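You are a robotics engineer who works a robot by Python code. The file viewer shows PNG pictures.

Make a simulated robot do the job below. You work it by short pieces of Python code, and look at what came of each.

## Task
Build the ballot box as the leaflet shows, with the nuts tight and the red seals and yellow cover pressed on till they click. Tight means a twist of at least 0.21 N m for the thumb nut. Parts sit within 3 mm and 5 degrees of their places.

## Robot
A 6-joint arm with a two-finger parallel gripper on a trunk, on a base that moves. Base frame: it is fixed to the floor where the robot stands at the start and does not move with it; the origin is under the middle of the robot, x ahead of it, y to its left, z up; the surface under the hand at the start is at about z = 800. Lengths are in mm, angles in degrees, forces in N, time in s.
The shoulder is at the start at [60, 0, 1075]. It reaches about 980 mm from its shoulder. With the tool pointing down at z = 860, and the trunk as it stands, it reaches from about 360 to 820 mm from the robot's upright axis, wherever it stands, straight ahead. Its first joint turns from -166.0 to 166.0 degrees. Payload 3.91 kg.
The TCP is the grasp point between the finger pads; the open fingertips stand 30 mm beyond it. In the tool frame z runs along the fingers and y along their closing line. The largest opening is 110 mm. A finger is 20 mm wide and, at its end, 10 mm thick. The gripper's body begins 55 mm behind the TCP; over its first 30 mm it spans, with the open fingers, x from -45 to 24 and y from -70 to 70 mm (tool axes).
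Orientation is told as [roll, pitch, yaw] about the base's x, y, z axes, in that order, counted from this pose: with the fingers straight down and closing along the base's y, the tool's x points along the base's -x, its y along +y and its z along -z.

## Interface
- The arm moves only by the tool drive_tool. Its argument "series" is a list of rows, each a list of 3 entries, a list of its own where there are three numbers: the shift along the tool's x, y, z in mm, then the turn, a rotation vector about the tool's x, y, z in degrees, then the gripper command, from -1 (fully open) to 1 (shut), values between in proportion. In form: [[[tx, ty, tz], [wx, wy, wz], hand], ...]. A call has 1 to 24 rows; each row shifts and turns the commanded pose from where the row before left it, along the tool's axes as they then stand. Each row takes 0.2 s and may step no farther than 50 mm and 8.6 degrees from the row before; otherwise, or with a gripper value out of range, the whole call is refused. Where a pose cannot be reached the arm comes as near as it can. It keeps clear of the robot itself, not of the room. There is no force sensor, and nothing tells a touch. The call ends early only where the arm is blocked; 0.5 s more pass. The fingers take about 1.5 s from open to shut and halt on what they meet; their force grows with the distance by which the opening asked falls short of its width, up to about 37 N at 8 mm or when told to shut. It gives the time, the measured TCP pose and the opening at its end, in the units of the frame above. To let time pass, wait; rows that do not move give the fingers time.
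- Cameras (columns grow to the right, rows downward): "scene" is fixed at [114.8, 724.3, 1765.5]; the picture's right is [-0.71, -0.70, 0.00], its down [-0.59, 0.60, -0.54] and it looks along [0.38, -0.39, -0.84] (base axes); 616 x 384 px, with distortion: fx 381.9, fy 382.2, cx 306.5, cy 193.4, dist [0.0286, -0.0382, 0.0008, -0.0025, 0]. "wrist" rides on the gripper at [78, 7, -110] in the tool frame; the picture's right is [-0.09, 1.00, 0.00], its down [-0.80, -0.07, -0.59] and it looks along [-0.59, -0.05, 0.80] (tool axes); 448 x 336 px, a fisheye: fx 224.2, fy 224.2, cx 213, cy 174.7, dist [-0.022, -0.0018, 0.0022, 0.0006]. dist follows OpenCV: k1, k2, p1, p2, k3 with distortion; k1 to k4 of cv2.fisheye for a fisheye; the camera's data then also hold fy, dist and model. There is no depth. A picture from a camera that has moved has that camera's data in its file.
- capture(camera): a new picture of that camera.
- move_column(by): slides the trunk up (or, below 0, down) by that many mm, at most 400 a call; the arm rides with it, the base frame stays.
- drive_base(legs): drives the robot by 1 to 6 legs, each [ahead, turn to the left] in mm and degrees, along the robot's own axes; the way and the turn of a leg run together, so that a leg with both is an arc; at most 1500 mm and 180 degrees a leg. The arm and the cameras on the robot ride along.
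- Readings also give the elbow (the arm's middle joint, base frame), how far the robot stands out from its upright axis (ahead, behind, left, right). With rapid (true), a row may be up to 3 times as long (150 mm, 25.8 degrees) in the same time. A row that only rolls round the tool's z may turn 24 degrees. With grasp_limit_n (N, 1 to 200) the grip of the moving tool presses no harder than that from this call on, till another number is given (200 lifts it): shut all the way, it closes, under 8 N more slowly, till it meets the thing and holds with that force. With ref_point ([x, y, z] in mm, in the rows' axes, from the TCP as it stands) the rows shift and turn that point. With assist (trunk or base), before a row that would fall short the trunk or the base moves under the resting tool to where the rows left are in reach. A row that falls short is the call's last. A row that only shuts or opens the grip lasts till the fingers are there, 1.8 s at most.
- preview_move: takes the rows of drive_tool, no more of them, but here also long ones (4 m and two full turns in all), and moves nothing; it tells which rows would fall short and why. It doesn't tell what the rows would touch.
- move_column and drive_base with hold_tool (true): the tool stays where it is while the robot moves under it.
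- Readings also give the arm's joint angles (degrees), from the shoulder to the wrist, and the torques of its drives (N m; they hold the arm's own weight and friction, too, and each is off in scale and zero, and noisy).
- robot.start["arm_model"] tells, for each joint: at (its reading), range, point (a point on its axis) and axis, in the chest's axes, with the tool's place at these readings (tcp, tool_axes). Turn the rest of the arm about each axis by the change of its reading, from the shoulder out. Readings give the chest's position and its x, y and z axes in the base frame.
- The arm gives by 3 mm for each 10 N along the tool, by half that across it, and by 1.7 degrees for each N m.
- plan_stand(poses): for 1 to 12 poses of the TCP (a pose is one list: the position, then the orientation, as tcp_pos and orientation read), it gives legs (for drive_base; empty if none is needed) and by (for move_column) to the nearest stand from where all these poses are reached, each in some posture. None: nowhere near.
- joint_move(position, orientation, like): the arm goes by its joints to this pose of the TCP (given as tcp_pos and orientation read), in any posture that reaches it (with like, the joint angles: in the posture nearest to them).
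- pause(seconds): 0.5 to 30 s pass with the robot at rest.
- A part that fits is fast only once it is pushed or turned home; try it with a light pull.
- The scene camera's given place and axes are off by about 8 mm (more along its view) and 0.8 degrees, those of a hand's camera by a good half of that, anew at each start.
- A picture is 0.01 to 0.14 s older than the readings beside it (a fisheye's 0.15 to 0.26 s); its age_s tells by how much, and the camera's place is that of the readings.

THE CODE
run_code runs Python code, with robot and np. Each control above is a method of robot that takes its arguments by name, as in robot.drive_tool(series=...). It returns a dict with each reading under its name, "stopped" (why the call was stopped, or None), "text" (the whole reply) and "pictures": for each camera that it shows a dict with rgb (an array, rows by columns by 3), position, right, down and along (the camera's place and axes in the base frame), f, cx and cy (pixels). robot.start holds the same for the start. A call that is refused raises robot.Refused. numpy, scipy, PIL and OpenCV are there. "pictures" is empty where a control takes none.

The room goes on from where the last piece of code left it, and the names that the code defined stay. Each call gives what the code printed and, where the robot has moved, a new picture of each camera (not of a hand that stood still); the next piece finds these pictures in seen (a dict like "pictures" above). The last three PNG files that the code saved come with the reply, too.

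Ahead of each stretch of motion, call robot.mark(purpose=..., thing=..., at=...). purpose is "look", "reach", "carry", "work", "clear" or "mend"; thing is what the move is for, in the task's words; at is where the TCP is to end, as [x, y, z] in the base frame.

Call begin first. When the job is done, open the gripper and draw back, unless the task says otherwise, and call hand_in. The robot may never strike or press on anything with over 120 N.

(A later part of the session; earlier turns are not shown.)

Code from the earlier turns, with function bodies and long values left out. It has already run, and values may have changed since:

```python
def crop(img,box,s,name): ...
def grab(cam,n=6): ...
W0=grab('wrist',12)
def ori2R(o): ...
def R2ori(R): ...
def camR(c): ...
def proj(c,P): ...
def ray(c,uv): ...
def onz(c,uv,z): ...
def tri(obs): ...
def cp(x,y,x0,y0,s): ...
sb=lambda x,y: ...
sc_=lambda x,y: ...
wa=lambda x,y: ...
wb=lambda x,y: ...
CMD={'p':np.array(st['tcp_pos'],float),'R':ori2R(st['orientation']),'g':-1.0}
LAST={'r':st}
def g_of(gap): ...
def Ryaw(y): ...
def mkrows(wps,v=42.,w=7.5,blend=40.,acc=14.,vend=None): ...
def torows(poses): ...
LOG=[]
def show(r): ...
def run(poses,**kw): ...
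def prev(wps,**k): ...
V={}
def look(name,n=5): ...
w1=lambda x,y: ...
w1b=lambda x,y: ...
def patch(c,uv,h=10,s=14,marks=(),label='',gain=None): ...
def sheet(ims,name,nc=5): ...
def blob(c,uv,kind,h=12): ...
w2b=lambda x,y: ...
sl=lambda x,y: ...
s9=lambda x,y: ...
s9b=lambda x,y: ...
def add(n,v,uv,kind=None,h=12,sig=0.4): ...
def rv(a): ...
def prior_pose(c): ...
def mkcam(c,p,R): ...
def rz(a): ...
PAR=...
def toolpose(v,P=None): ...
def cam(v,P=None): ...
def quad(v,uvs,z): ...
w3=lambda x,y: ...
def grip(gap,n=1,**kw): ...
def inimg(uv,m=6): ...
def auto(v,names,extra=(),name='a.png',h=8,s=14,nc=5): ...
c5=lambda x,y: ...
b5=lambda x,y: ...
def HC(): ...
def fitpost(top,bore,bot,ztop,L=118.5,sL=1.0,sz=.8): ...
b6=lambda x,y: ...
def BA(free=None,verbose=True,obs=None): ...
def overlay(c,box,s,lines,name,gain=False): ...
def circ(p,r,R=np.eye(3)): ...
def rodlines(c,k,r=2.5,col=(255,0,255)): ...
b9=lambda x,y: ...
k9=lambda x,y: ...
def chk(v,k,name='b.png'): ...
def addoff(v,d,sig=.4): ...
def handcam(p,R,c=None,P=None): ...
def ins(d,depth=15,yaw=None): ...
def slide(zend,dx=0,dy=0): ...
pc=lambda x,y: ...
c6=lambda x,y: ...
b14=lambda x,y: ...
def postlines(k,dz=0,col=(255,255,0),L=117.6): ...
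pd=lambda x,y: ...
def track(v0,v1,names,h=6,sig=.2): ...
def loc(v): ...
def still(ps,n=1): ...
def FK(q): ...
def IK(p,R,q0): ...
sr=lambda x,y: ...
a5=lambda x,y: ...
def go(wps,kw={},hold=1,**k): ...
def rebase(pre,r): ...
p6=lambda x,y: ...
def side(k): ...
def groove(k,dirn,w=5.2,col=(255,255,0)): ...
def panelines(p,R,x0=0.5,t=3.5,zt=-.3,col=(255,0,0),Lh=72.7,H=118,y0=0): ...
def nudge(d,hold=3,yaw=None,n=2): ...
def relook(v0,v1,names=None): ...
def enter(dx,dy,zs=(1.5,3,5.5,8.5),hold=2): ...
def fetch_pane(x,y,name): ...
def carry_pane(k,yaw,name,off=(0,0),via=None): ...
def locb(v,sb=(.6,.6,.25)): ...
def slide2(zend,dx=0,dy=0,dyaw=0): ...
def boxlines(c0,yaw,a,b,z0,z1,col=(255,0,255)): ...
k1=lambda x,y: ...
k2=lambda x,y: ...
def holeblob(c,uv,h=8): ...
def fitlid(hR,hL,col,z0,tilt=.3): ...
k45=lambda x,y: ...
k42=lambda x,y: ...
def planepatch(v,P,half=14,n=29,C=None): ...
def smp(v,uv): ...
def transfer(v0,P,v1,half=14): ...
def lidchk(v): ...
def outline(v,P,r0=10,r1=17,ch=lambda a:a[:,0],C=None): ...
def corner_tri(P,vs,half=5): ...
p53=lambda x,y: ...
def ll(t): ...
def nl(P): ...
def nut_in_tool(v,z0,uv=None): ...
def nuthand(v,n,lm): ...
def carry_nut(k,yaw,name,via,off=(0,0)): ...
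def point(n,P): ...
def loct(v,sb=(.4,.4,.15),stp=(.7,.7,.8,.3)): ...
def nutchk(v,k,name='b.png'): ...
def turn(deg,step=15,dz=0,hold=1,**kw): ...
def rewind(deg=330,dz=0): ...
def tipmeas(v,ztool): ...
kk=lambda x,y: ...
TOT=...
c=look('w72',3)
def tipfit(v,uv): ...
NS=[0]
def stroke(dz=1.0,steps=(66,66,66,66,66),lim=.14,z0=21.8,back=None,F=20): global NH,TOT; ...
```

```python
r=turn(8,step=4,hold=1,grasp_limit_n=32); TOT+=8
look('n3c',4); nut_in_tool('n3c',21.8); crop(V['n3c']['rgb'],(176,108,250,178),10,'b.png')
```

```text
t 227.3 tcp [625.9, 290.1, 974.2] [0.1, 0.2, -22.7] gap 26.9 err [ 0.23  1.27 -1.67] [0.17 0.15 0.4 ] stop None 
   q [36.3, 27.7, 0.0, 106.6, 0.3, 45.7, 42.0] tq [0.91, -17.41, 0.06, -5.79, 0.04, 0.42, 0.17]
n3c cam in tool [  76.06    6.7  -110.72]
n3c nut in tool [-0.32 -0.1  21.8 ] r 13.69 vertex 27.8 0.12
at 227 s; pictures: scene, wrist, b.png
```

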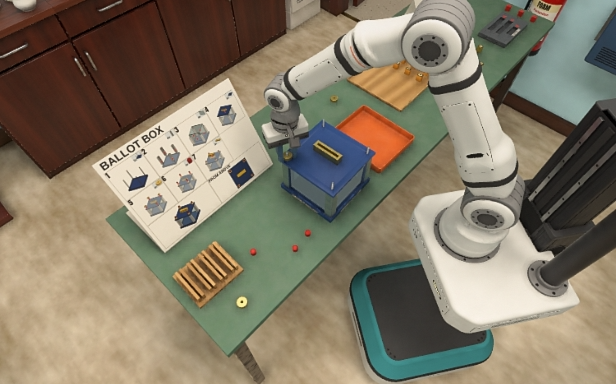

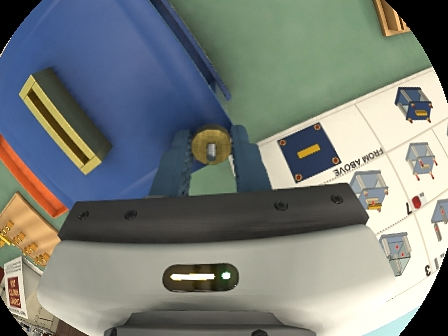

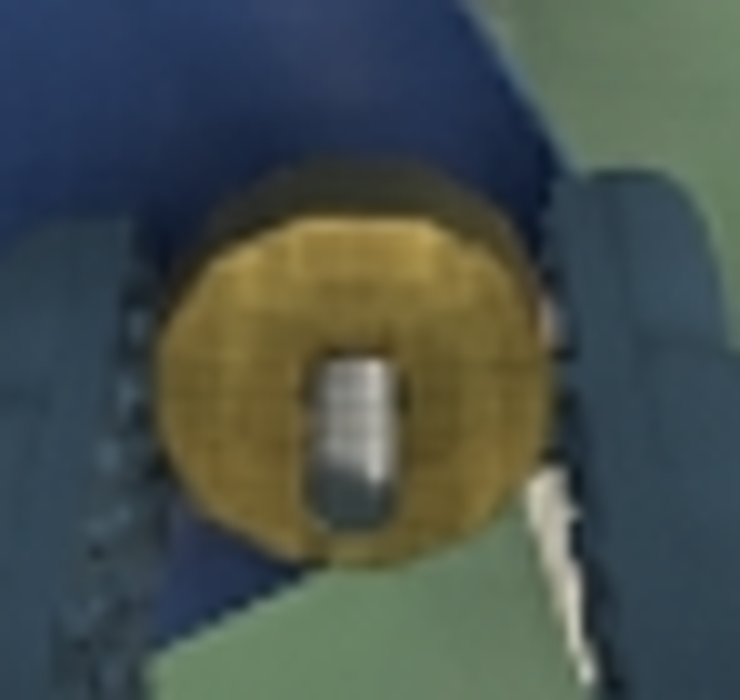

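```python
r=turn(14,step=7,hold=0); TOT+=14
look('n3d',4); nut_in_tool('n3d',19.5); crop(V['n3d']['rgb'],(176,108,250,178),10,'b.png')
```

```text
t 228.3 tcp [625.6, 290.4, 974.0] [-0.2, 0.5, -37.0] gap 25.4 err [-0.09  1.6  -1.87] [0.14 0.52 0.1 ] stop None 
   q [36.2, 27.8, 0.0, 106.5, 0.2, 46.0, 56.3] tq [0.36, -17.52, -0.27, -6.84, -0.26, 0.7, 0.37]
n3d cam in tool [  77.03    6.03 -109.15]
n3d nut in tool [ 0.29 -0.08 19.5 ] r 13.4 vertex 4.8 0.29
at 228 s; pictures: scene, wrist, b.png
```

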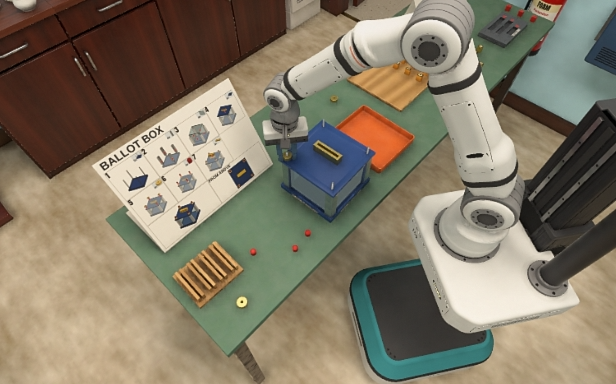

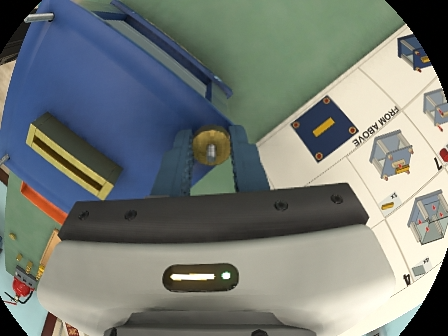

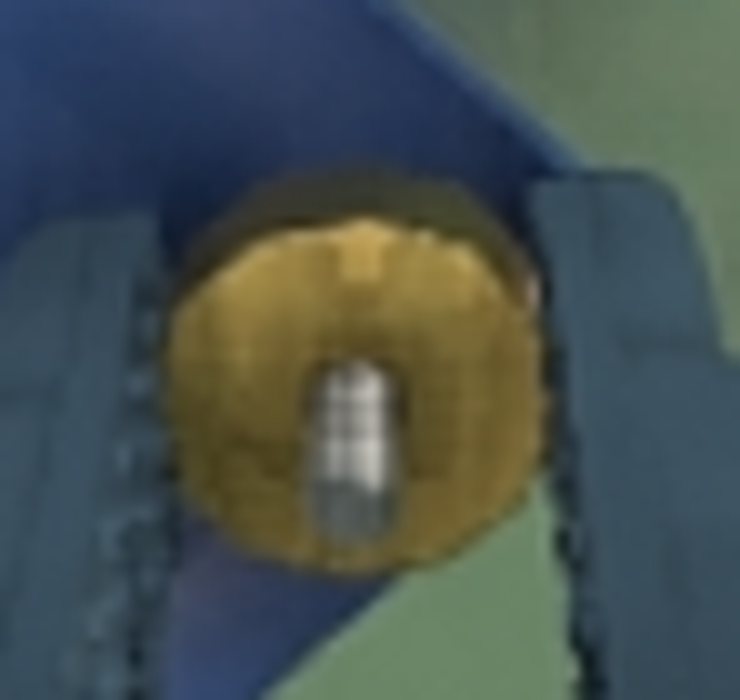

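```python
print({k:np.round(v,1) for k,v in PAR.items() if not k.startswith('v_') and np.size(v)<7 and k not in V})
print(list(V.keys()))
```

```text
{'he': array([-3.1,  1.2, -2. , -0.3, -0. ,  0.2]), 'sc': array([-2.8,  5.2,  9.9, -0.6, -0.4,  0.4]), 'lid': array([794.7,  44.2,   0.9, 804.9]), 'zz': array([804.8, 810.5]), 'fing': array([10.5,  0.5, 30.5]), 'p_seal1': array([470.2, 364.6]), 'p_seal2': array([461.5, 423.3]), 'p_seal3': array([535.7, 512.6]), 'p_seal4': array([ 910.1, -119.5]), 'p_nut1': array([447.8, 624.5]), 'p_nut2': array([558.7, 441.6]), 'p_nut4': array([ 459.2, -478.3]), 'p_A': array([533.3, 389.8, 916.6]), 'p_leafBR': array([726.6, 265.2, 801.7]), 'p_Ac1': array([523.2, 403.3, 916.6]), 'p_Ac2': array([546.7, 400.3, 916.6]), 'p_Ac3': array([543.5, 376.3, 916.7]), 'p_Ac4': array([520.4, 379.3, 916.7]), 'p_B': array([687.5, 197.5, 916.6]), 'p_C': array([ 725.4, -161.8,  916.6]), 'p_nut3': array([789.5, -93.2]), 'intr': array([ 0.2,  1.1, -0.3, -0.2]), 'p_trNR': array([ 467.2, -130.9,  828.1]), 'p_trFR': array([ 676.2, -122.8,  826.6]), 'p_wdNL': array([ 582.8, -216. ,  805.2]), 'p_rackNR': array([514.7, 564.2, 806.3]), 'top': array([553.6, 203.4, 940.3,   4.6])}
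['w0', 'w1', 'w2', 'S0', 'w3', 'w4', 'w5', 'w6', 'w7', 'w8', 'w9', 'w10', 'w11', 'w12', 'w13', 'w14', 'w15', 'S2', 'w16', 'w17', 'w18', 'w19', 'w20', 'w21', 'w22', 'w23', 'w24', 'w25', 'w26', 'S3', 'w27', 'w28', 'w29', 'w30', 'w31', 'w32', 'w33', 'w34', 'w35', 'w36', 'w37', 'w38', 'w39', 'w40', 'w41', 'w42', 'w43', 'w44', 'w45', 'w46', 'w47', 'w48', 'w49', 'w50', 'w51', 'w52', 'w53', 'w54', 'S4', 'w55', 'w56', 'w57', 'w58', 'w59', 'w60', 'w61', 'S5', 'w62', 'w63', 'w64', 'w65', 'w66', 'w67', 'w68', 'w69', 'w70', 'w71', 'w72', 'n1', 'n2', 'n3', 'n3b', 'n3c', 'n3d']
at 228 s; pictures: none, as the robot has not moved
```

```python
V['S6']=grab('scene',8)
def scenechk(v,names):
    ims=[]
    for n in names:
        uv=proj(cam(v),point(n,PAR))[0]; ims.append(patch(V[v],uv,12,10,[uv],n))
    sheet(ims,'a.png',5)
scenechk('S6',['nut1','nut3','nut4','seal1','seal2','seal3','seal4','NLtop','NRtop','FRtop','FLtop','leafBR','rackNR','trNR','tcNL'])
crop(V['S6']['rgb'],(90,0,560,384),3,'b.png')
print([ (l[0]['t'],np.round(l[1]['p'],1),l[0]['tcp_pos'],l[0]['orientation'][2],l[0]['finger_gap']) for l in LOG[-75:-40]])
```

```text
[(116.1, array([ 632.6,  209.6, 1054. ]), [633.9, 212.3, 1053.4], -85.4, 3.5), (117.0, array([ 632.1,  209.7, 1051.8]), [634.4, 211.5, 1051.5], -85.4, 3.5), (118.5, array([ 631.7,  210.4, 1046.3]), [633.3, 211.4, 1044.9], -85.4, 3.5), (121.3, array([631.7, 209.9, 930.5]), [632.3, 211.8, 929.1], -85.3, 3.5), (122.3, array([631.7, 209.9, 930.5]), [632.7, 209.9, 929.6], -85.3, 18.3), (127.2, array([572.6, 690.5, 925. ]), [572.2, 691.4, 924.4], 0.8, 18.3), (128.2, array([572.6, 690.5, 925. ]), [573.2, 690.7, 924.7], 0.7, 3.4), (133.0, array([ 472.5,  196.8, 1056.5]), [472.7, 199.0, 1054.6], -85.5, 3.7), (133.3, array([ 472.5,  196.8, 1056.5]), [472.6, 199.0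, 1054.7], -85.5, 3.7), (134.2, array([ 472.7,  196.8, 1051.7]), [473.0, 197.5, 1050.3], -85.4, 3.7), (135.6, array([ 472.5,  196.8, 1044.7]), [472.3, 198.8, 1045.3], -85.5, 3.7), (138.5, array([472.5, 196.8, 930.3]), [472.7, 198.1, 929.9], -85.4, 3.7), (139.3, array([472.5, 196.8, 930.3]), [472.4, 197.9, 929.6], -85.4, 20.2), (143.3, array([ 535.,  165., 1090.]), [534.4, 165.9, 1090.0], 1.2, 44.1), (146.8, array([794.7,  43.7, 880. ]), [795.7, 44.4, 877.4], 1.1, 41.9), (148.3, array([829.4, 125.5, 868. ]), [829.5, 127.4, 864.3], 1.1, 41.9), (149.5, array([830.5, 123.6, 841.2]), [830.4, 126.4, 839.0], 1.1, 40.8), (150.3, array([830.5, 123.6, 841.2]), [830.5, 126.5, 838.7], 1.2, 21.5), (155.0, array([ 552.9,  202.3, 1016. ]), [553.5, 202.3, 1015.0], 4.6, 21.5), (155.9, array([ 552.2,  203.3, 1013. ]), [553.2, 203.3, 1011.1], 4.6, 21.5), (157.2, array([ 552.6,  203.3, 1006. ]), [553.0, 205.2, 1003.1], 4.6, 21.5), (158.9, array([552. , 202.8, 972.3]), [551.7, 204.4, 974.4], 4.9, 21.6), (159.7, array([552. , 202.8, 972.3]), [552.9, 204.5, 974.6], 4.8, 41.3), (164.4, array([558.7, 440.9, 866. ]), [557.2, 441.4, 865.0], 101.9, 45.7), (165.6, array([559.9, 442.1, 833.2]), [557.0, 443.2, 834.0], 102.0, 41.6), (166.7, array([559.9, 442.1, 833.2]), [556.7, 443.0, 833.5], 102.0, 26.3), (171.0, array([ 624.7,  289.3, 1011.7]), [623.3, 292.0, 1009.6], 179.8, 26.3), (172.5, array([ 625.8,  288.2, 1001.2]), [625.1, 289.0, 1000.4], 179.8, 26.3), (173.6, array([625.8, 288.9, 995.2]), [626.0, 289.7, 994.7], 179.8, 25.3), (174.7, array([626. , 288.9, 985.2]), [625.3, 290.3, 984.3], 179.8, 25.3), (175.8, array([626. , 288.9, 977.2]), [626.3, 289.4, 980.3], 179.8, 25.3), (176.2, array([626. , 288.9, 978.4]), [626.3, 289.4, 980.3], 179.8, 25.3), (178.2, array([627.3, 289.9, 978.4]), [626.3, 290.9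, 979.7], 60.5, 25.3), (179.3, array([627.8, 289.3, 978.4]), [626.8, 290.5, 979.6], 10.0, 25.3), (180.5, array([627.7, 288.5, 978.4]), [627.0, 289.4, 980.5], -39.8, 25.4)]
at 228 s; pictures: a.png, b.png
```

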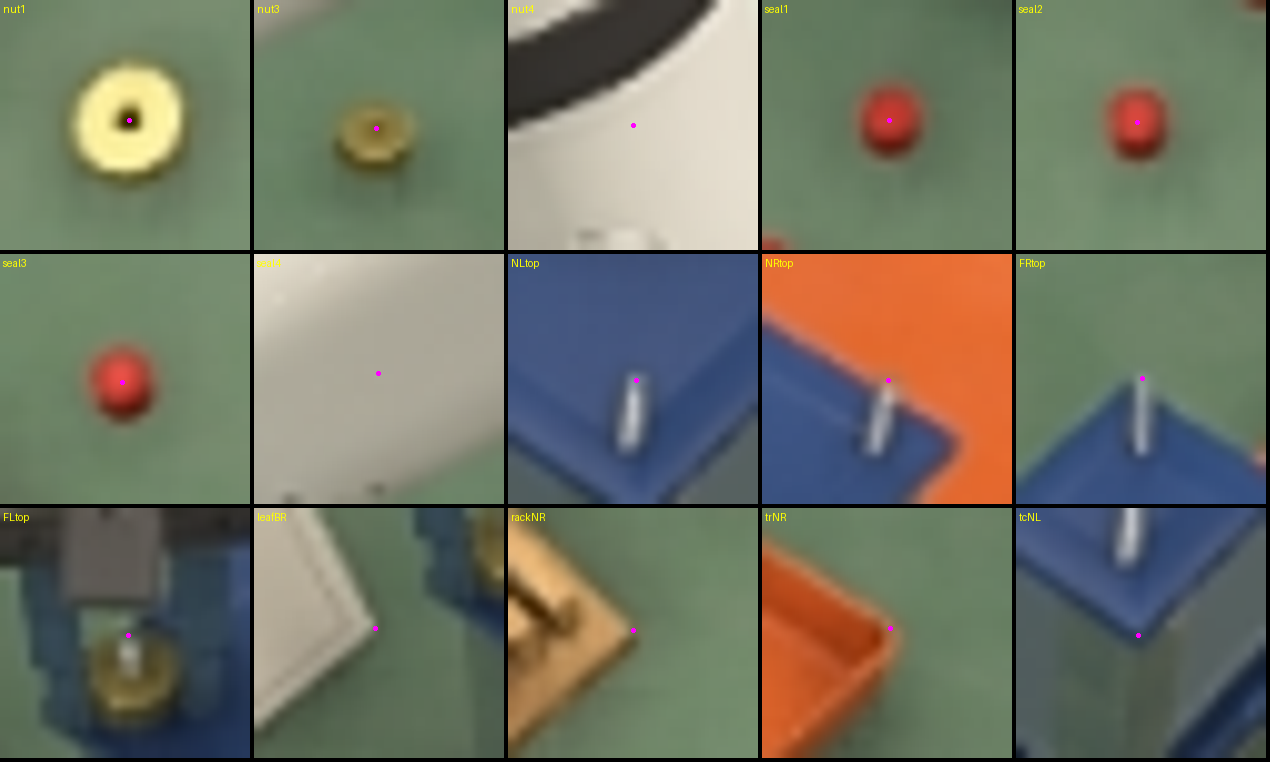

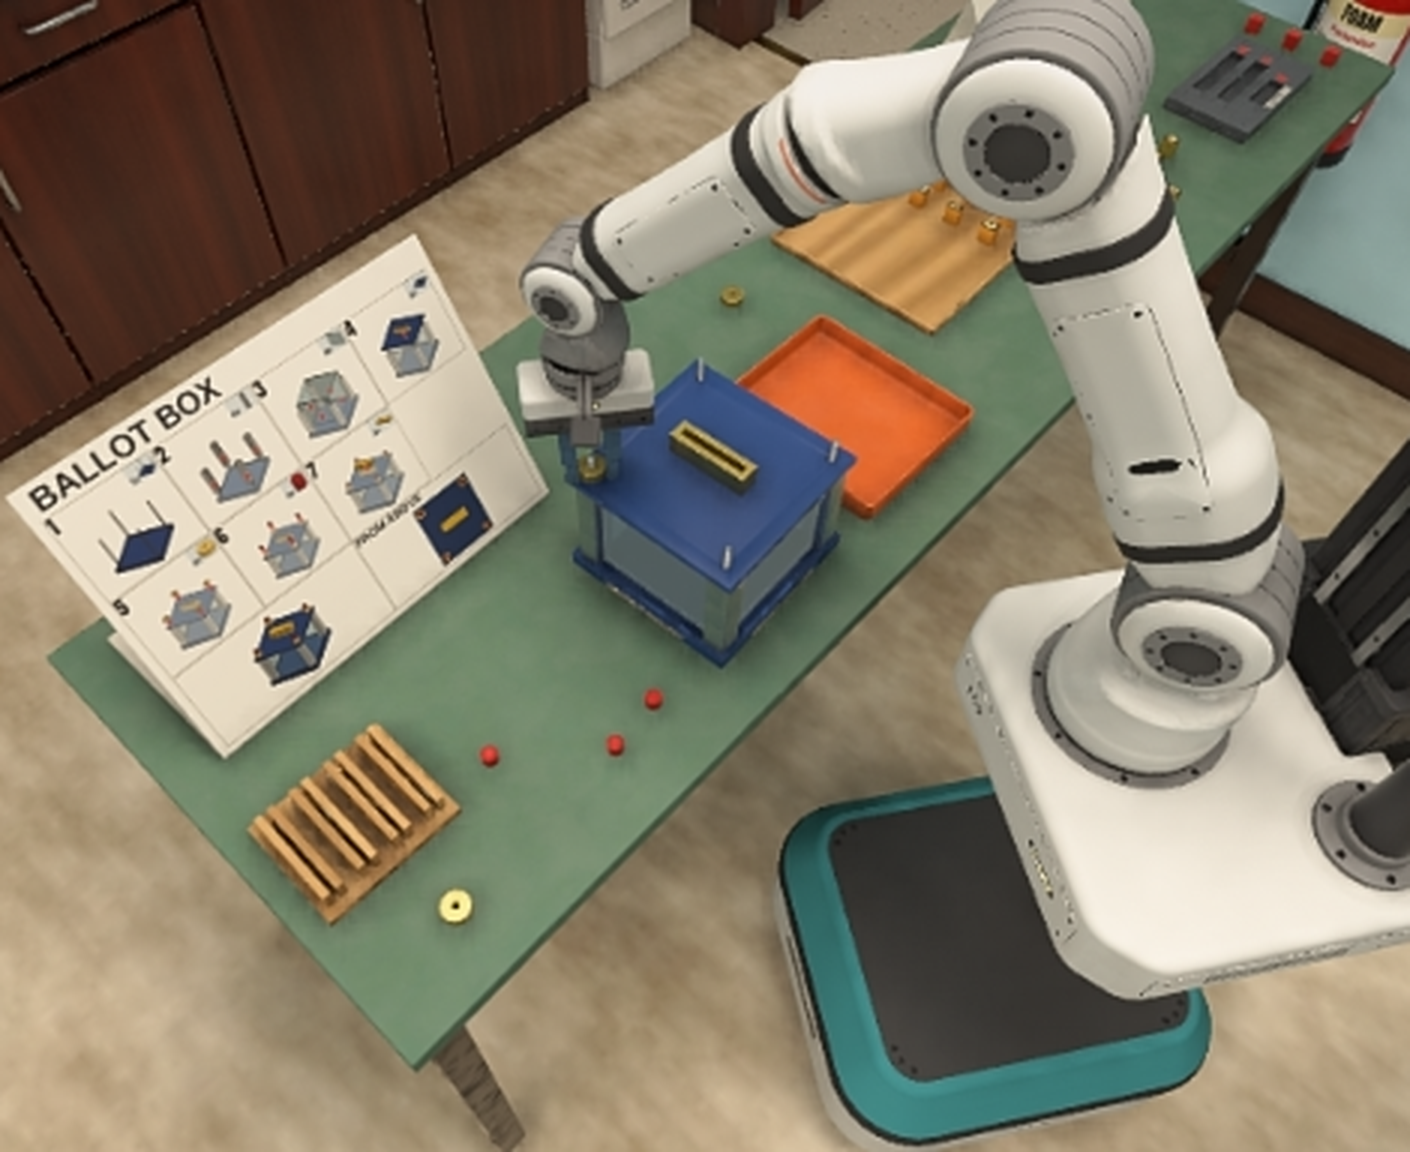

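```python
robot.mark(purpose='clear',thing='thumb nut',at=[625.7,288.8,1020])
grip(42,grasp_limit_n=20)
robot.mark(purpose='reach',thing='thumb nut',at=[447.8,624.5,833])
p=CMD['p'].copy()
ps=mkrows([((p[0],p[1],1030),None,44),((540,440,1020),20,45),((447.8,624.5,930),69,45),((447.8,624.5,872),69,45)],blend=35)
ps+=[(np.array([447.8,624.5,z]),Ryaw(69),g_of(45)) for z in (868,866,866,866)]
run(ps); c=look('w73'); c['vs']=np.array([2,2,2,.2,.2,.4])
auto('w73',['nut1','seal3','seal2'],['rackNR','leafBR']); nut_in_tool('w73',866-810.5)
```

```text
t 229.2 tcp [626.2, 290.0, 974.5] [-0.2, 0.5, -37.0] gap 41.8 err [ 0.51  1.2  -1.37] [0.14 0.52 0.1 ] stop None 
   q [36.2, 27.8, 0.0, 106.6, 0.2, 45.9, 56.4] tq [-0.67, -18.05, -0.05, -8.05, -0.09, 0.11, 0.05]
t 233.9 tcp [446.9, 625.1, 866.0] [0.3, -0.2, 68.9] gap 44.3 err [-0.9  0.6  0. ] [ 0.29  0.21 -0.1 ] stop None 
   q [-3.2, 46.4, 0.0, 92.1, 0.6, 41.4, -10.4] tq [-0.16, -22.97, 0.15, -7.36, -0.02, 0.11, 0.0]
w73 cam in tool [  77.27    5.12 -108.65]
seal2 out
w73 nut in tool [-0.39  0.19 55.5 ] r 13.58 vertex 17.6 0.2
at 234 s; pictures: scene, wrist, a.png
```

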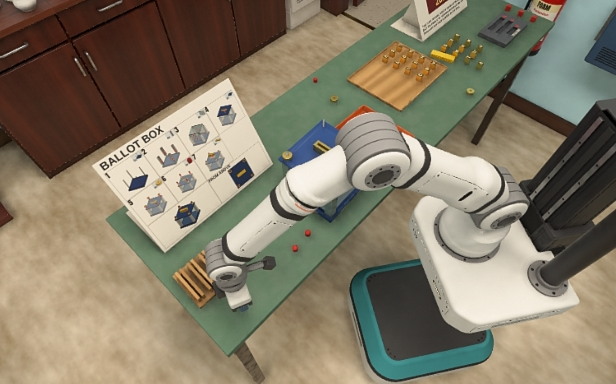

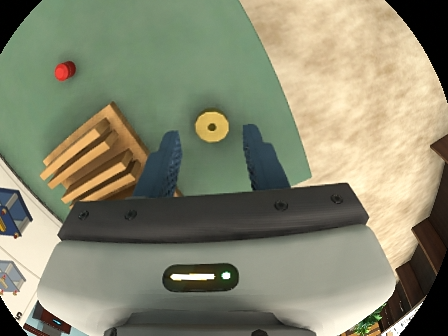

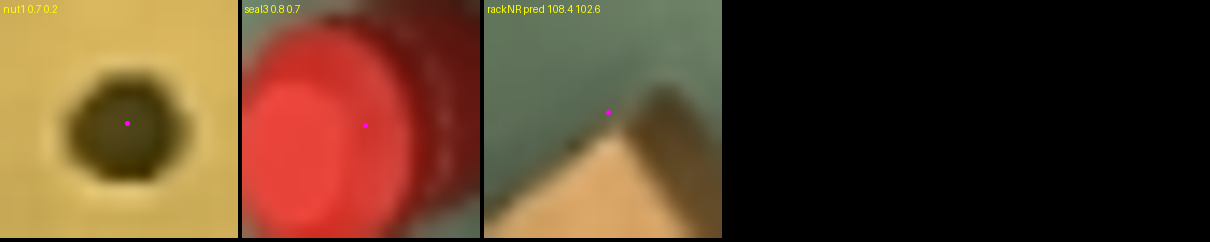

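```python
p=CMD['p'].copy()
ps=[(np.array([p[0]+.2,p[1],z]),Ryaw(69),g_of(g)) for z,g in ((858,45),(846,44),(837,42),(833.2,41),(833.2,41))]
run(ps); grip(0,grasp_limit_n=20); look('w74',4)
NH,rad=nuthand('w74','nut1',['seal3','nut1']); crop(V['w74']['rgb'],(176,108,250,178),10,'b.png')
```

```text
t 235.1 tcp [446.1, 626.8, 832.2] [0.4, 0.0, 68.9] gap 40.8 err [-1.9  2.3 -1. ] [ 0.14  0.37 -0.1 ] stop None 
   q [-3.4, 49.9, 0.0, 91.5, 0.6, 38.7, -10.2] tq [-0.3, -24.05, -0.24, -6.7, -0.09, -0.01, 0.05]
t 236.2 tcp [448.4, 627.3, 832.7] [0.4, 0.0, 68.9] gap 26.2 err [ 0.4  2.8 -0.5] [ 0.14  0.37 -0.1 ] stop None 
   q [-3.3, 50.0, 0.0, 91.4, 0.6, 38.8, -10.3] tq [0.08, -24.25, 0.08, -7.23, 0.05, 0.02, 0.0]
w74 cam in tool [  78.97    5.98 -108.46]
cost 29.33957079988037 221
v_w74 [ 0.16  0.24  0.21  0.02  0.02 -0.21] +- [0.21 0.25 0.42 0.15 0.15 0.12]
{}
[448.64 626.08 832.49]
w74 nut in tool [ 1.24  0.1  21.99] r 13.62 vertex 13.8 0.16
at 236 s; pictures: scene, wrist, c.png, b.png
```

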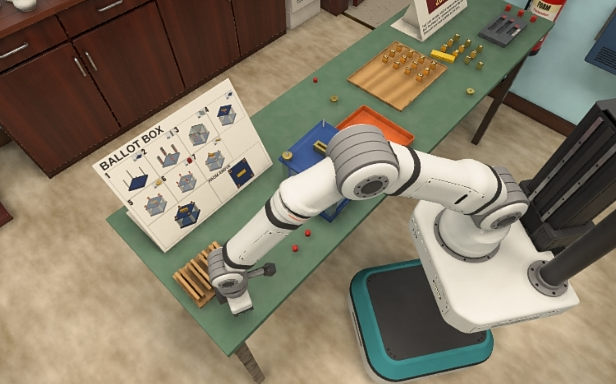

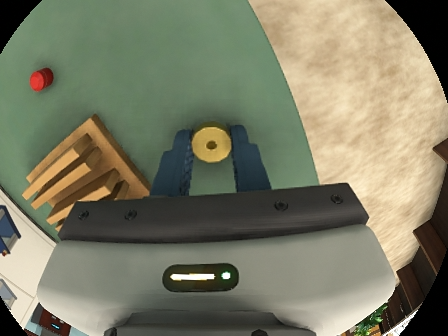

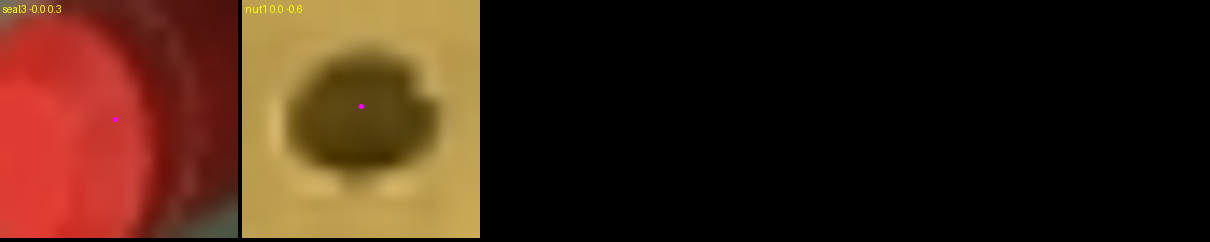

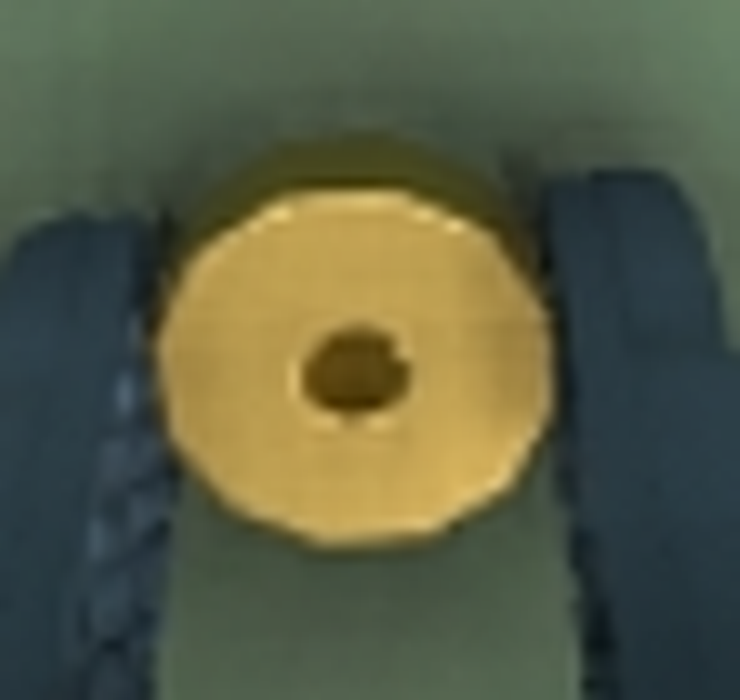

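```python
p=CMD['p'].copy()
c=carry_nut('NL',190,'w75',[((p[0],p[1],900),72),((455,470,1030),125)])
auto('w75',['seal1','seal2','seal3'],['tcNL','tcNR','tcFL','NLbase','NRtop','NRbase','ccNL','ccNR','trNR','rackNR'])
```

```text
T [ 465.71  276.5  1004.25]
t 242.1 tcp [468.3, 278.4, 1011.4] [-0.1, -0.2, -170.0] gap 26.2 err [2.59 1.9  0.15] [ 0.06  0.21 -0.  ] stop None 
   q [29.6, 6.8, 0.0, 131.5, 0.2, 41.8, -163.9] tq [-0.28, -10.97, -0.32, -7.62, 0.03, 0.03, 0.02]
w75 cam in tool [  77.96    7.63 -107.29]
at 242 s; pictures: scene, wrist, a.png
```

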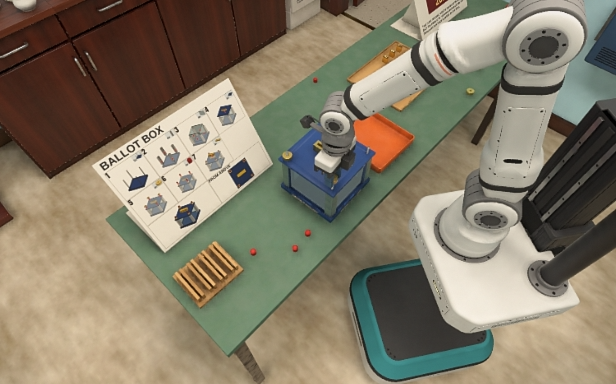

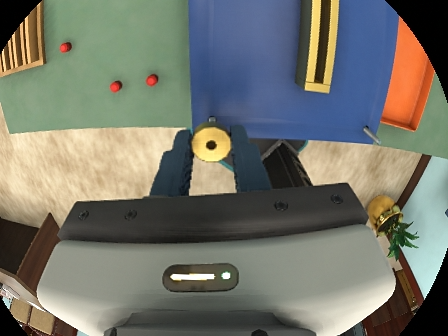

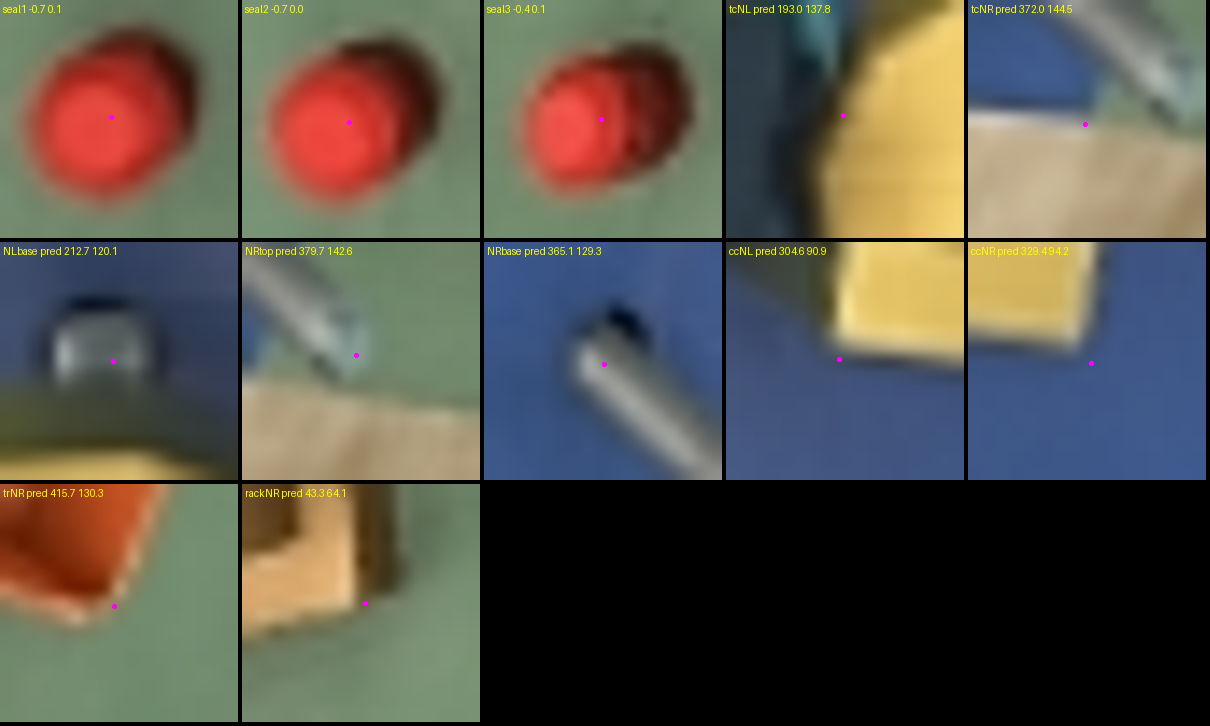

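```python
addoff('w75',{'tcNR':(.4,-.8),'NLbase':(-1.0,-.8),'NRtop':(-.5,-.2),'ccNL':(-.4,-.9),'ccNR':(-.5,-.9),'NRbase':(-.1,-.8)},sig=.35)
loct('w75'); NH,_=nut_in_tool('w75',22.0); d=nutchk('w75','NL')
```

```text
cost 31.565756779937928 240
v_w75 [-0.32 -0.99 -0.27  0.02 -0.04 -0.05] +- [0.42 0.44 0.41 0.09 0.13 0.1 ]
base [553.25 203.2    4.56  79.94  79.99 813.45 968.75] +- [0.36 0.34 0.12 0.   0.   0.   0.  ]
top [553.88 203.1  940.14   4.78] +- [0.44 0.5  0.51 0.21]
{}
tool [ 467.18  276.64 1010.14] [  -0.1    -0.07 -170.07] cmd [ 465.71  276.5  1011.25]
w75 nut in tool [ 1.4  -0.02 22.  ] r 13.29 vertex 12.9 0.1
d [-1.3  -0.37 -5.89]
at 242 s; pictures: b.png
```

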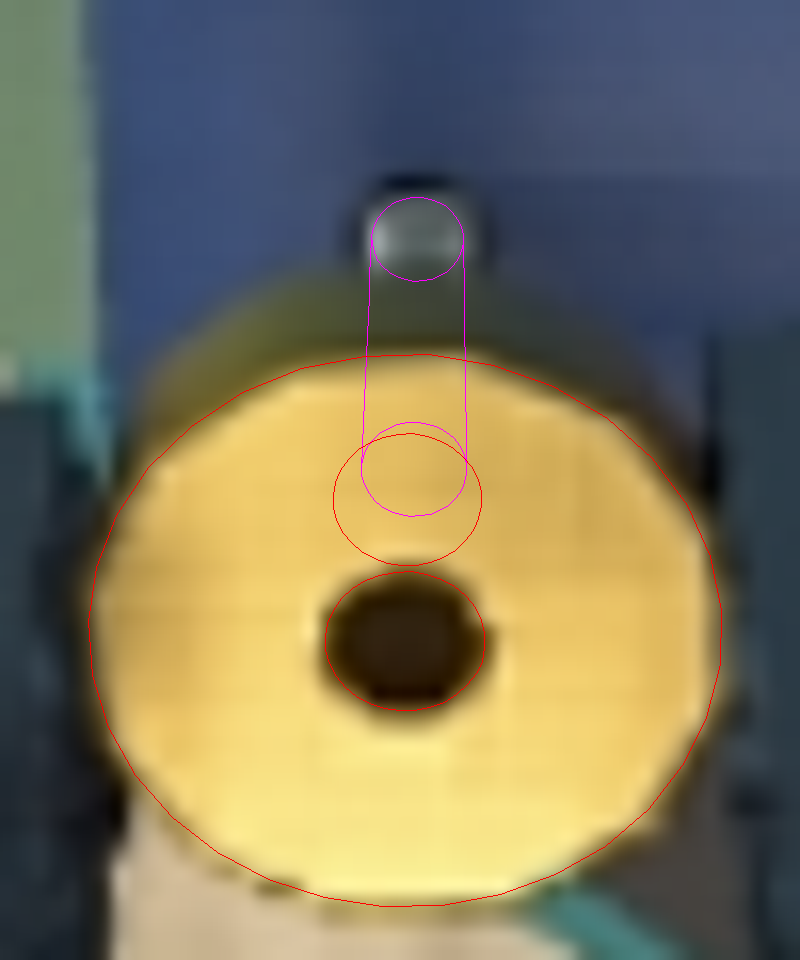

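```python
enter(-1.3,-.4,zs=(1.5,3.5,6,8.5,10.5)); relook('w75','w76'); NH,_=nut_in_tool('w76',22.0); d=nutchk('w76','NL')
```

```text
t 243.6 tcp [463.9, 277.2, 1004.7] [-0.1, -0.1, -170.1] gap 26.4 err [-0.51  1.1   3.95] [ 0.08  0.12 -0.1 ] stop None 
   q [29.4, 7.3, 0.0, 132.5, 0.2, 40.3, -163.6] tq [-0.13, -7.71, -0.22, -5.29, -0.06, -0.12, -0.06]
w76 cam in tool [  79.12    6.65 -108.85]
seal1 [-0.17 -0.42]; seal2 [-0.28 -0.3 ]; seal3 [-0.25 -0.19]; tcNR [ 0.12 -0.42]; NLbase [-0.72 -0.44]; NRtop [ 0.22 -0.41]; ccNL [-0.62 -1.38]; ccNR [-0.43 -1.29]; NRbase [-0.07 -0.76]; 
cost 37.55586303357464 247
v_w76 [-0.81 -0.86 -0.24  0.12 -0.05 -0.07] +- [0.18 0.16 0.18 0.05 0.09 0.06]
{('NRtop', 'w76'): [0.2, -0.6]}
tool [ 463.61  276.13 1002.75] [  -0.15    0.01 -170.15] cmd [ 464.41  276.1  1000.75]
w76 nut in tool [ 1.15 -0.09 22.  ] r 13.26 vertex 13.7 0.08
d [2.48 0.08 1.5 ]
at 244 s; pictures: scene, wrist, b.png
```

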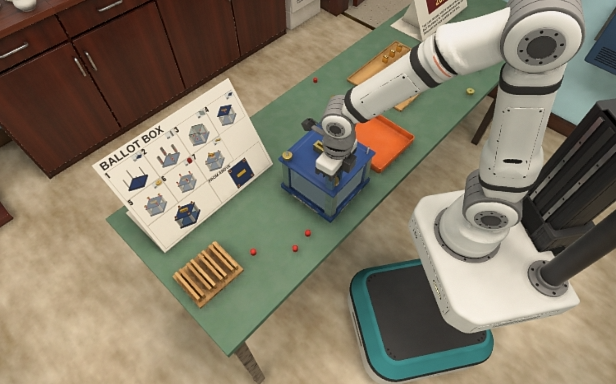

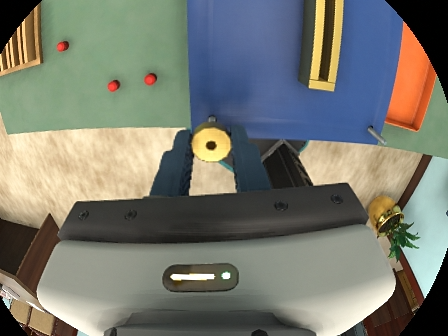

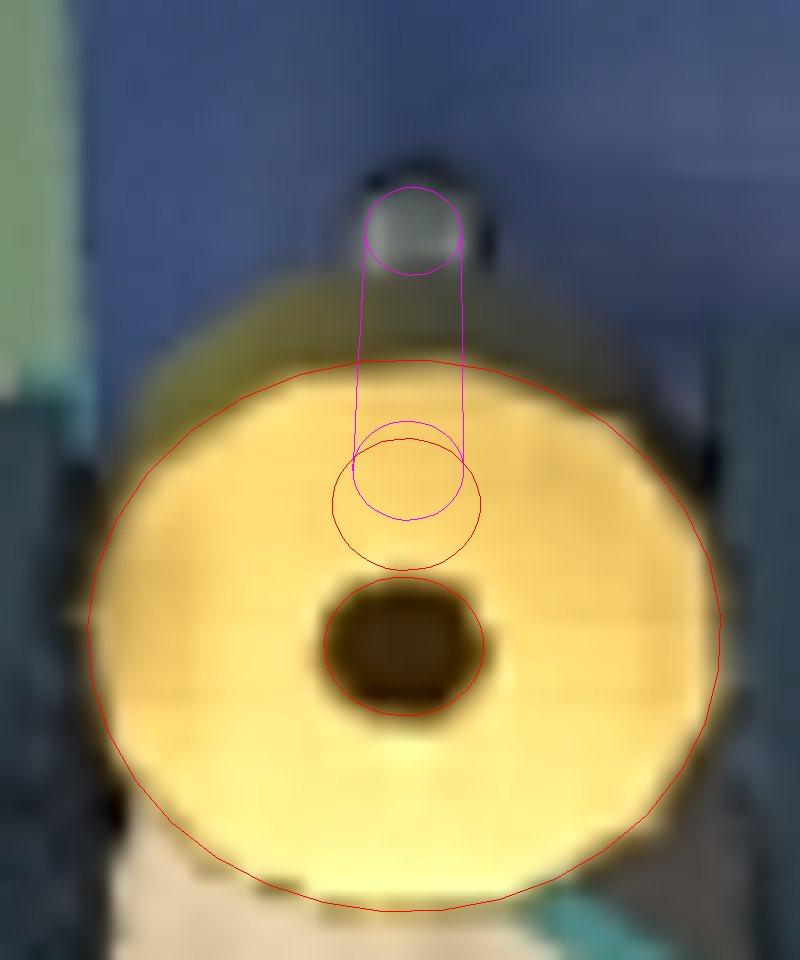

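```python
p=CMD['p'].copy()
ps=[(p+d_,CMD['R'],CMD['g']) for d_ in ([.6,0,1],[1.4,0,1],[2.1,0,.5],[2.1,0,-.5],[2.1,0,-1.5],[2.1,0,-1.5],[2.1,0,-1.5])]
run(ps); relook('w76','w77'); NH,_=nut_in_tool('w77',22.0); d=nutchk('w77','NL')
```

```text
t 245.1 tcp [467.1, 277.6, 998.4] [0.0, -0.4, -170.0] gap 25.6 err [ 0.59  1.5  -0.85] [-0.07  0.39 -0.  ] stop None 
   q [29.5, 8.3, 0.0, 132.2, 0.2, 39.8, -163.8] tq [-0.43, -11.22, -0.13, -8.29, 0.02, -0.57, -0.03]
w77 cam in tool [  78.45    6.86 -110.15]
seal1 [-0.81 -0.1 ]; seal2 [-0.78 -0.03]; seal3 [-0.83 -0.1 ]; tcNR [-0.08 -0.41]; NLbase [-7.15 -1.97]; NRtop [ 0.68 -0.5 ]; ccNL [ 0.12 -0.7 ]; ccNR [ 0.31 -0.58]; NRbase [ 0.68 -0.24]; 
cost 105.9992203872786 253
v_w77 [-0.97 -1.05 -1.36  0.04 -0.07 -0.02] +- [0.18 0.25 0.2  0.07 0.1  0.06]
{('NLbase', 'w77'): [5.9, 1.5]}
tool [466.08 276.22 997.36] [  -0.07   -0.18 -170.04] cmd [466.51 276.1  999.25]
w77 nut in tool [ 0.52 -0.03 22.  ] r 13.19 vertex 6.9 0.21
d [0.73 0.21 6.9 ]
at 245 s; pictures: scene, wrist, b.png
```

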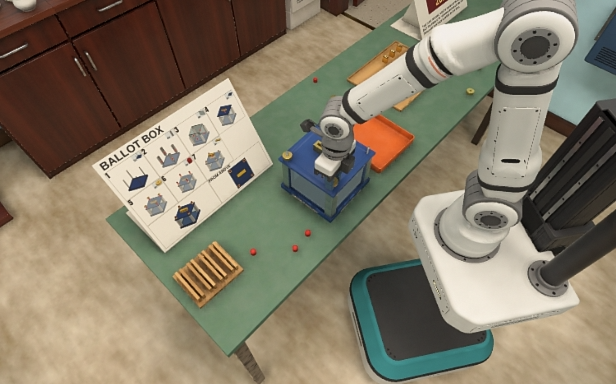

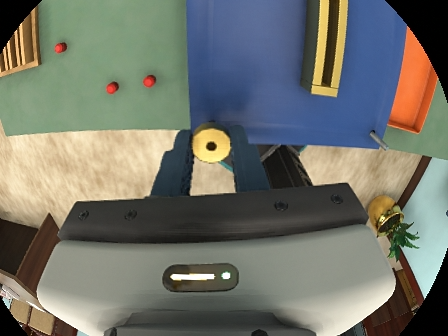

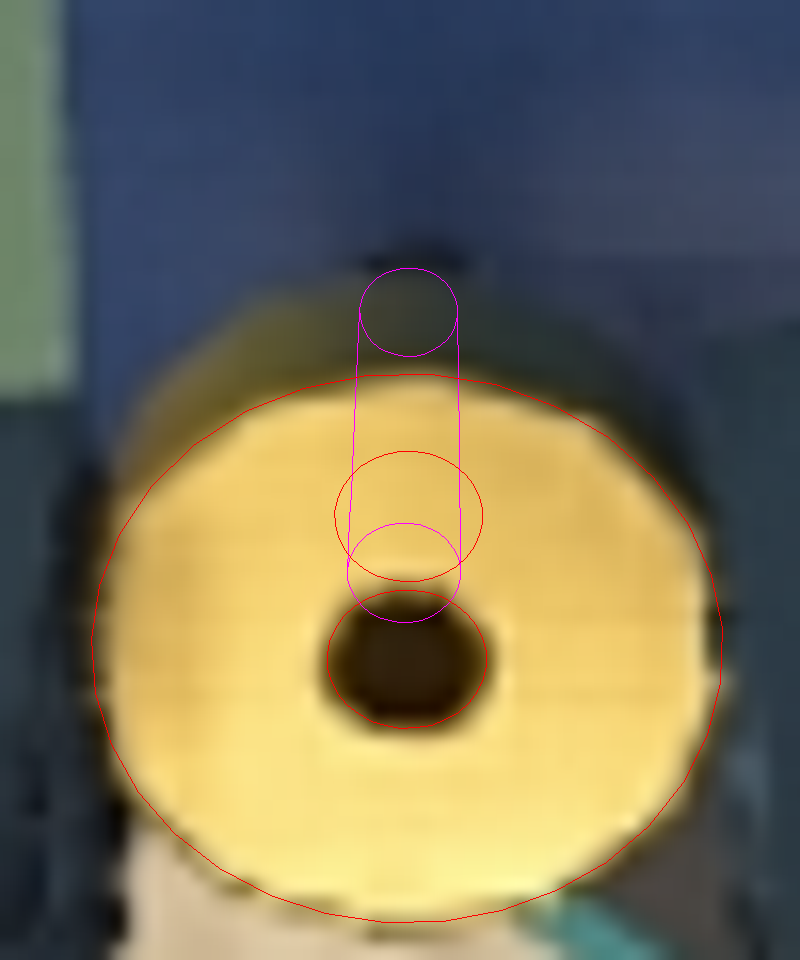

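```python
enter(.3,0,zs=(4,10,16,19.5,21.3),hold=1)
robot.mark(purpose='work',thing='thumb nut',at=[466.8,276.2,977])
print('z',LAST['r']['tcp_pos'][2])
if LAST['r']['tcp_pos'][2]<982:
    a=167-LAST['r']['joint angles'][6]; turn(a,step=22,hold=1); TOT=a
    look('w78',3); nut_in_tool('w78',22.0); crop(V['w78']['rgb'],(176,108,250,178),10,'b.png')
```

```text
t 246.4 tcp [465.9, 276.9, 979.6] [-0.1, -0.5, -170.0] gap 25.6 err [-0.91  0.8   1.65] [ 0.01  0.51 -0.  ] stop None 
   q [29.7, 10.7, 0.0, 133.2, 0.5, 36.7, -164.2] tq [0.0, -10.17, -0.14, -6.82, -0.34, -1.02, 0.09]
z 979.6
t 250.0 tcp [467.0, 276.1, 978.9] [-0.4, -0.4, -140.8] gap 25.6 err [0.07 0.23 0.95] [0.06 0.56 0.4 ] stop None 
   q [29.8, 10.9, 0.0, 133.2, 0.7, 36.5, 166.3] tq [-0.09, -10.61, -0.11, -9.03, -0.15, -1.31, 0.1]
w78 cam in tool [  79.2     6.9  -108.51]
w78 nut in tool [ 0.43 -0.26 22.  ] r 13.4 vertex 6.4 0.1
at 250 s; pictures: scene, wrist, b.png
```

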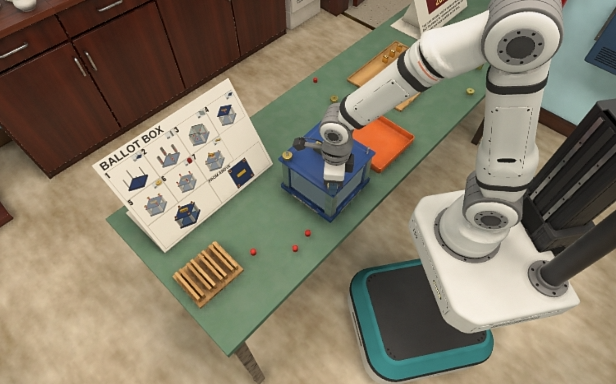

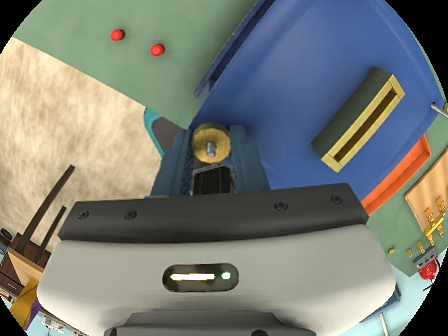

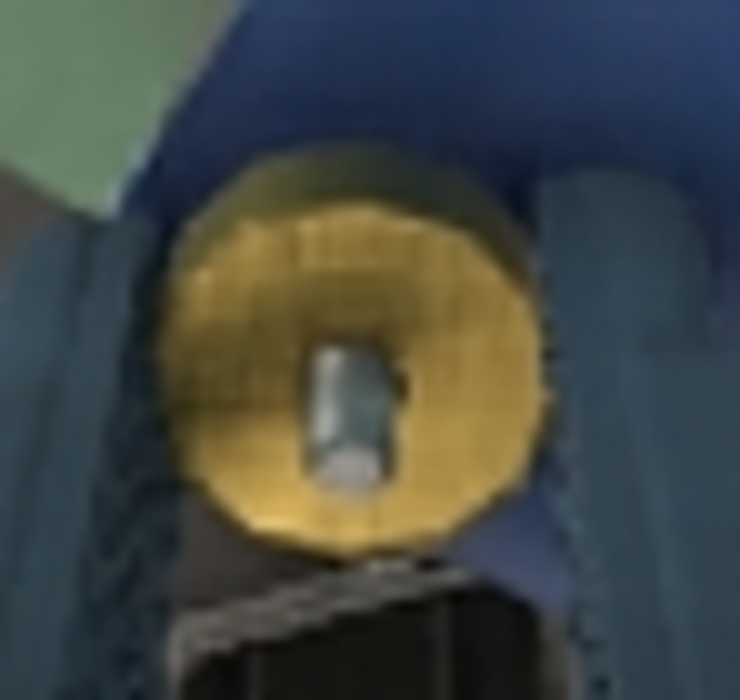

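```python
def regrip(back=330,F=20,dxyz=None):
    global NH
    n=int(np.ceil(back/24)); a=-back/n; go_=g_of(36)
    rows=[[[0,0,0],[0,0,0],go_]]+[[[0,0,0],[0,0,float(a)],go_]]*n
    R1=CMD['R']@rv([0,0,-back]); p1=CMD['p'].copy()
    if dxyz is not None: rows+=[[[float(x) for x in R1.T@np.array(dxyz)],[0,0,0],go_]]; p1=p1+dxyz
    rows+=[[[0,0,0],[0,0,0],1.0]]
    r=robot.drive_tool(series=rows,grasp_limit_n=F); LAST['r']=r; CMD['R']=R1; CMD['p']=p1; CMD['g']=1.0
    LOG.append(({k:v for k,v in r.items() if k!='pictures'},dict(CMD))); show(r)
    if r['stopped']: print(r['text']); raise RuntimeError('stopped')
    NS[0]+=1; v='n%d'%NS[0]; look(v,3); z0=r['tcp_pos'][2]-(958.3-TOT/360.); NH,rad=nut_in_tool(v,z0)
    try:
        C=handcam(np.zeros(3),np.eye(3),V[v]); uv=tipfit(v,proj(C,NH-[0,0,10.2+TOT/360.])[0]); t=tri([(C,uv),(mkcam(W0,NH,np.eye(3)),(213,174.7))])[0]; print('   PROTRUSION',(NH-t)[2].round(2),'TOT',TOT)
    except Exception as e: print(e)
    NH=NH*np.array([.6,.6,1]); return v
def full(n=1):
    global TOT
    vs=[]
    for i in range(n):
        vs.append(regrip(30*int((LAST['r']['joint angles'][6]+168)//30)))
        a=min(333,167-LAST['r']['joint angles'][6]); r=turn(a,step=23,hold=0); TOT+=a
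        if abs(r['joint torques'][6])>.16: print('TORQUE'); break
    sheet([patch(V[v],(212,143),28,7,label=v) for v in vs],'b.png',3); print('TOT',TOT)
full(3)
```

```text
t 254.6 tcp [469.3, 278.0, 977.4] [0.2, -0.2, -171.3] gap 27.1 err [ 2.37  2.13 -0.55] [-0.23  0.17 -0.1 ] stop None 
   q [29.5, 11.0, 0.0, 133.2, 0.0, 36.1, -162.5] tq [-0.69, -11.3, -0.06, -7.04, -0.13, 0.12, 0.11]
n4 cam in tool [  76.51    8.3  -108.84]
n4 nut in tool [-0.53 -0.05 20.02] r 13.33 vertex 5.2 0.24
   PROTRUSION 11.45 TOT 331.2
t 258.2 tcp [467.1, 276.9, 977.0] [-0.3, -0.5, -140.8] gap 26.9 err [ 0.22  0.87 -0.95] [-0.08  0.58 -0.1 ] stop None 
   q [29.6, 11.2, 0.0, 133.1, 0.4, 36.3, 166.7] tq [-0.11, -12.5, 0.33, -8.12, 0.16, -0.58, 0.07]
t 262.8 tcp [468.0, 277.6, 977.5] [0.0, -0.2, -170.5] gap 27.1 err [ 1.12  1.57 -0.45] [-0.03  0.2   0.2 ] stop None 
   q [29.5, 10.9, 0.0, 133.3, -0.1, 36.0, -163.0] tq [-0.1, -11.66, -0.23, -6.73, -0.04, 0.07, -0.02]
n5 cam in tool [  79.66    7.01 -109.88]
n5 nut in tool [-0.38 -0.06 21.04] r 13.33 vertex 4.4 0.2
   PROTRUSION 12.36 TOT 660.7
t 266.3 tcp [466.5, 277.3, 977.7] [-0.4, -0.2, -140.9] gap 27.1 err [-0.34  1.16 -0.25] [ 0.18  0.41 -0.2 ] stop None 
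   q [29.7, 11.1, 0.0, 133.3, 0.6, 36.1, 166.6] tq [1.26, -12.79, 0.13, -7.92, -0.33, -0.25, 0.07]
t 270.8 tcp [467.8, 278.1, 977.2] [0.1, -0.2, -170.5] gap 25.4 err [ 0.96  1.96 -0.75] [-0.13  0.18  0.2 ] stop None 
   q [29.5, 10.9, 0.0, 133.3, 0.0, 36.1, -163.1] tq [-0.45, -11.05, -0.15, -6.75, -0.16, 0.22, 0.02]
n6 cam in tool [  79.99    7.66 -110.27]
n6 nut in tool [-0.25 -0.03 21.65] r 13.24 vertex 4.9 0.14
   PROTRUSION 13.17 TOT 990.7
t 274.9 tcp [466.4, 277.0, 975.9] [-0.3, -0.2, -141.0] gap 25.4 err [-0.42  0.79 -2.05] [ 0.11  0.34 -0.2 ] stop None 
   q [29.6, 11.0, 0.0, 133.3, 0.4, 36.0, 166.9] tq [-0.07, -14.45, -0.13, -8.59, 0.17, -0.18, -0.02]
TOT 1320.8000000000002
at 275 s; pictures: scene, wrist, b.png
```

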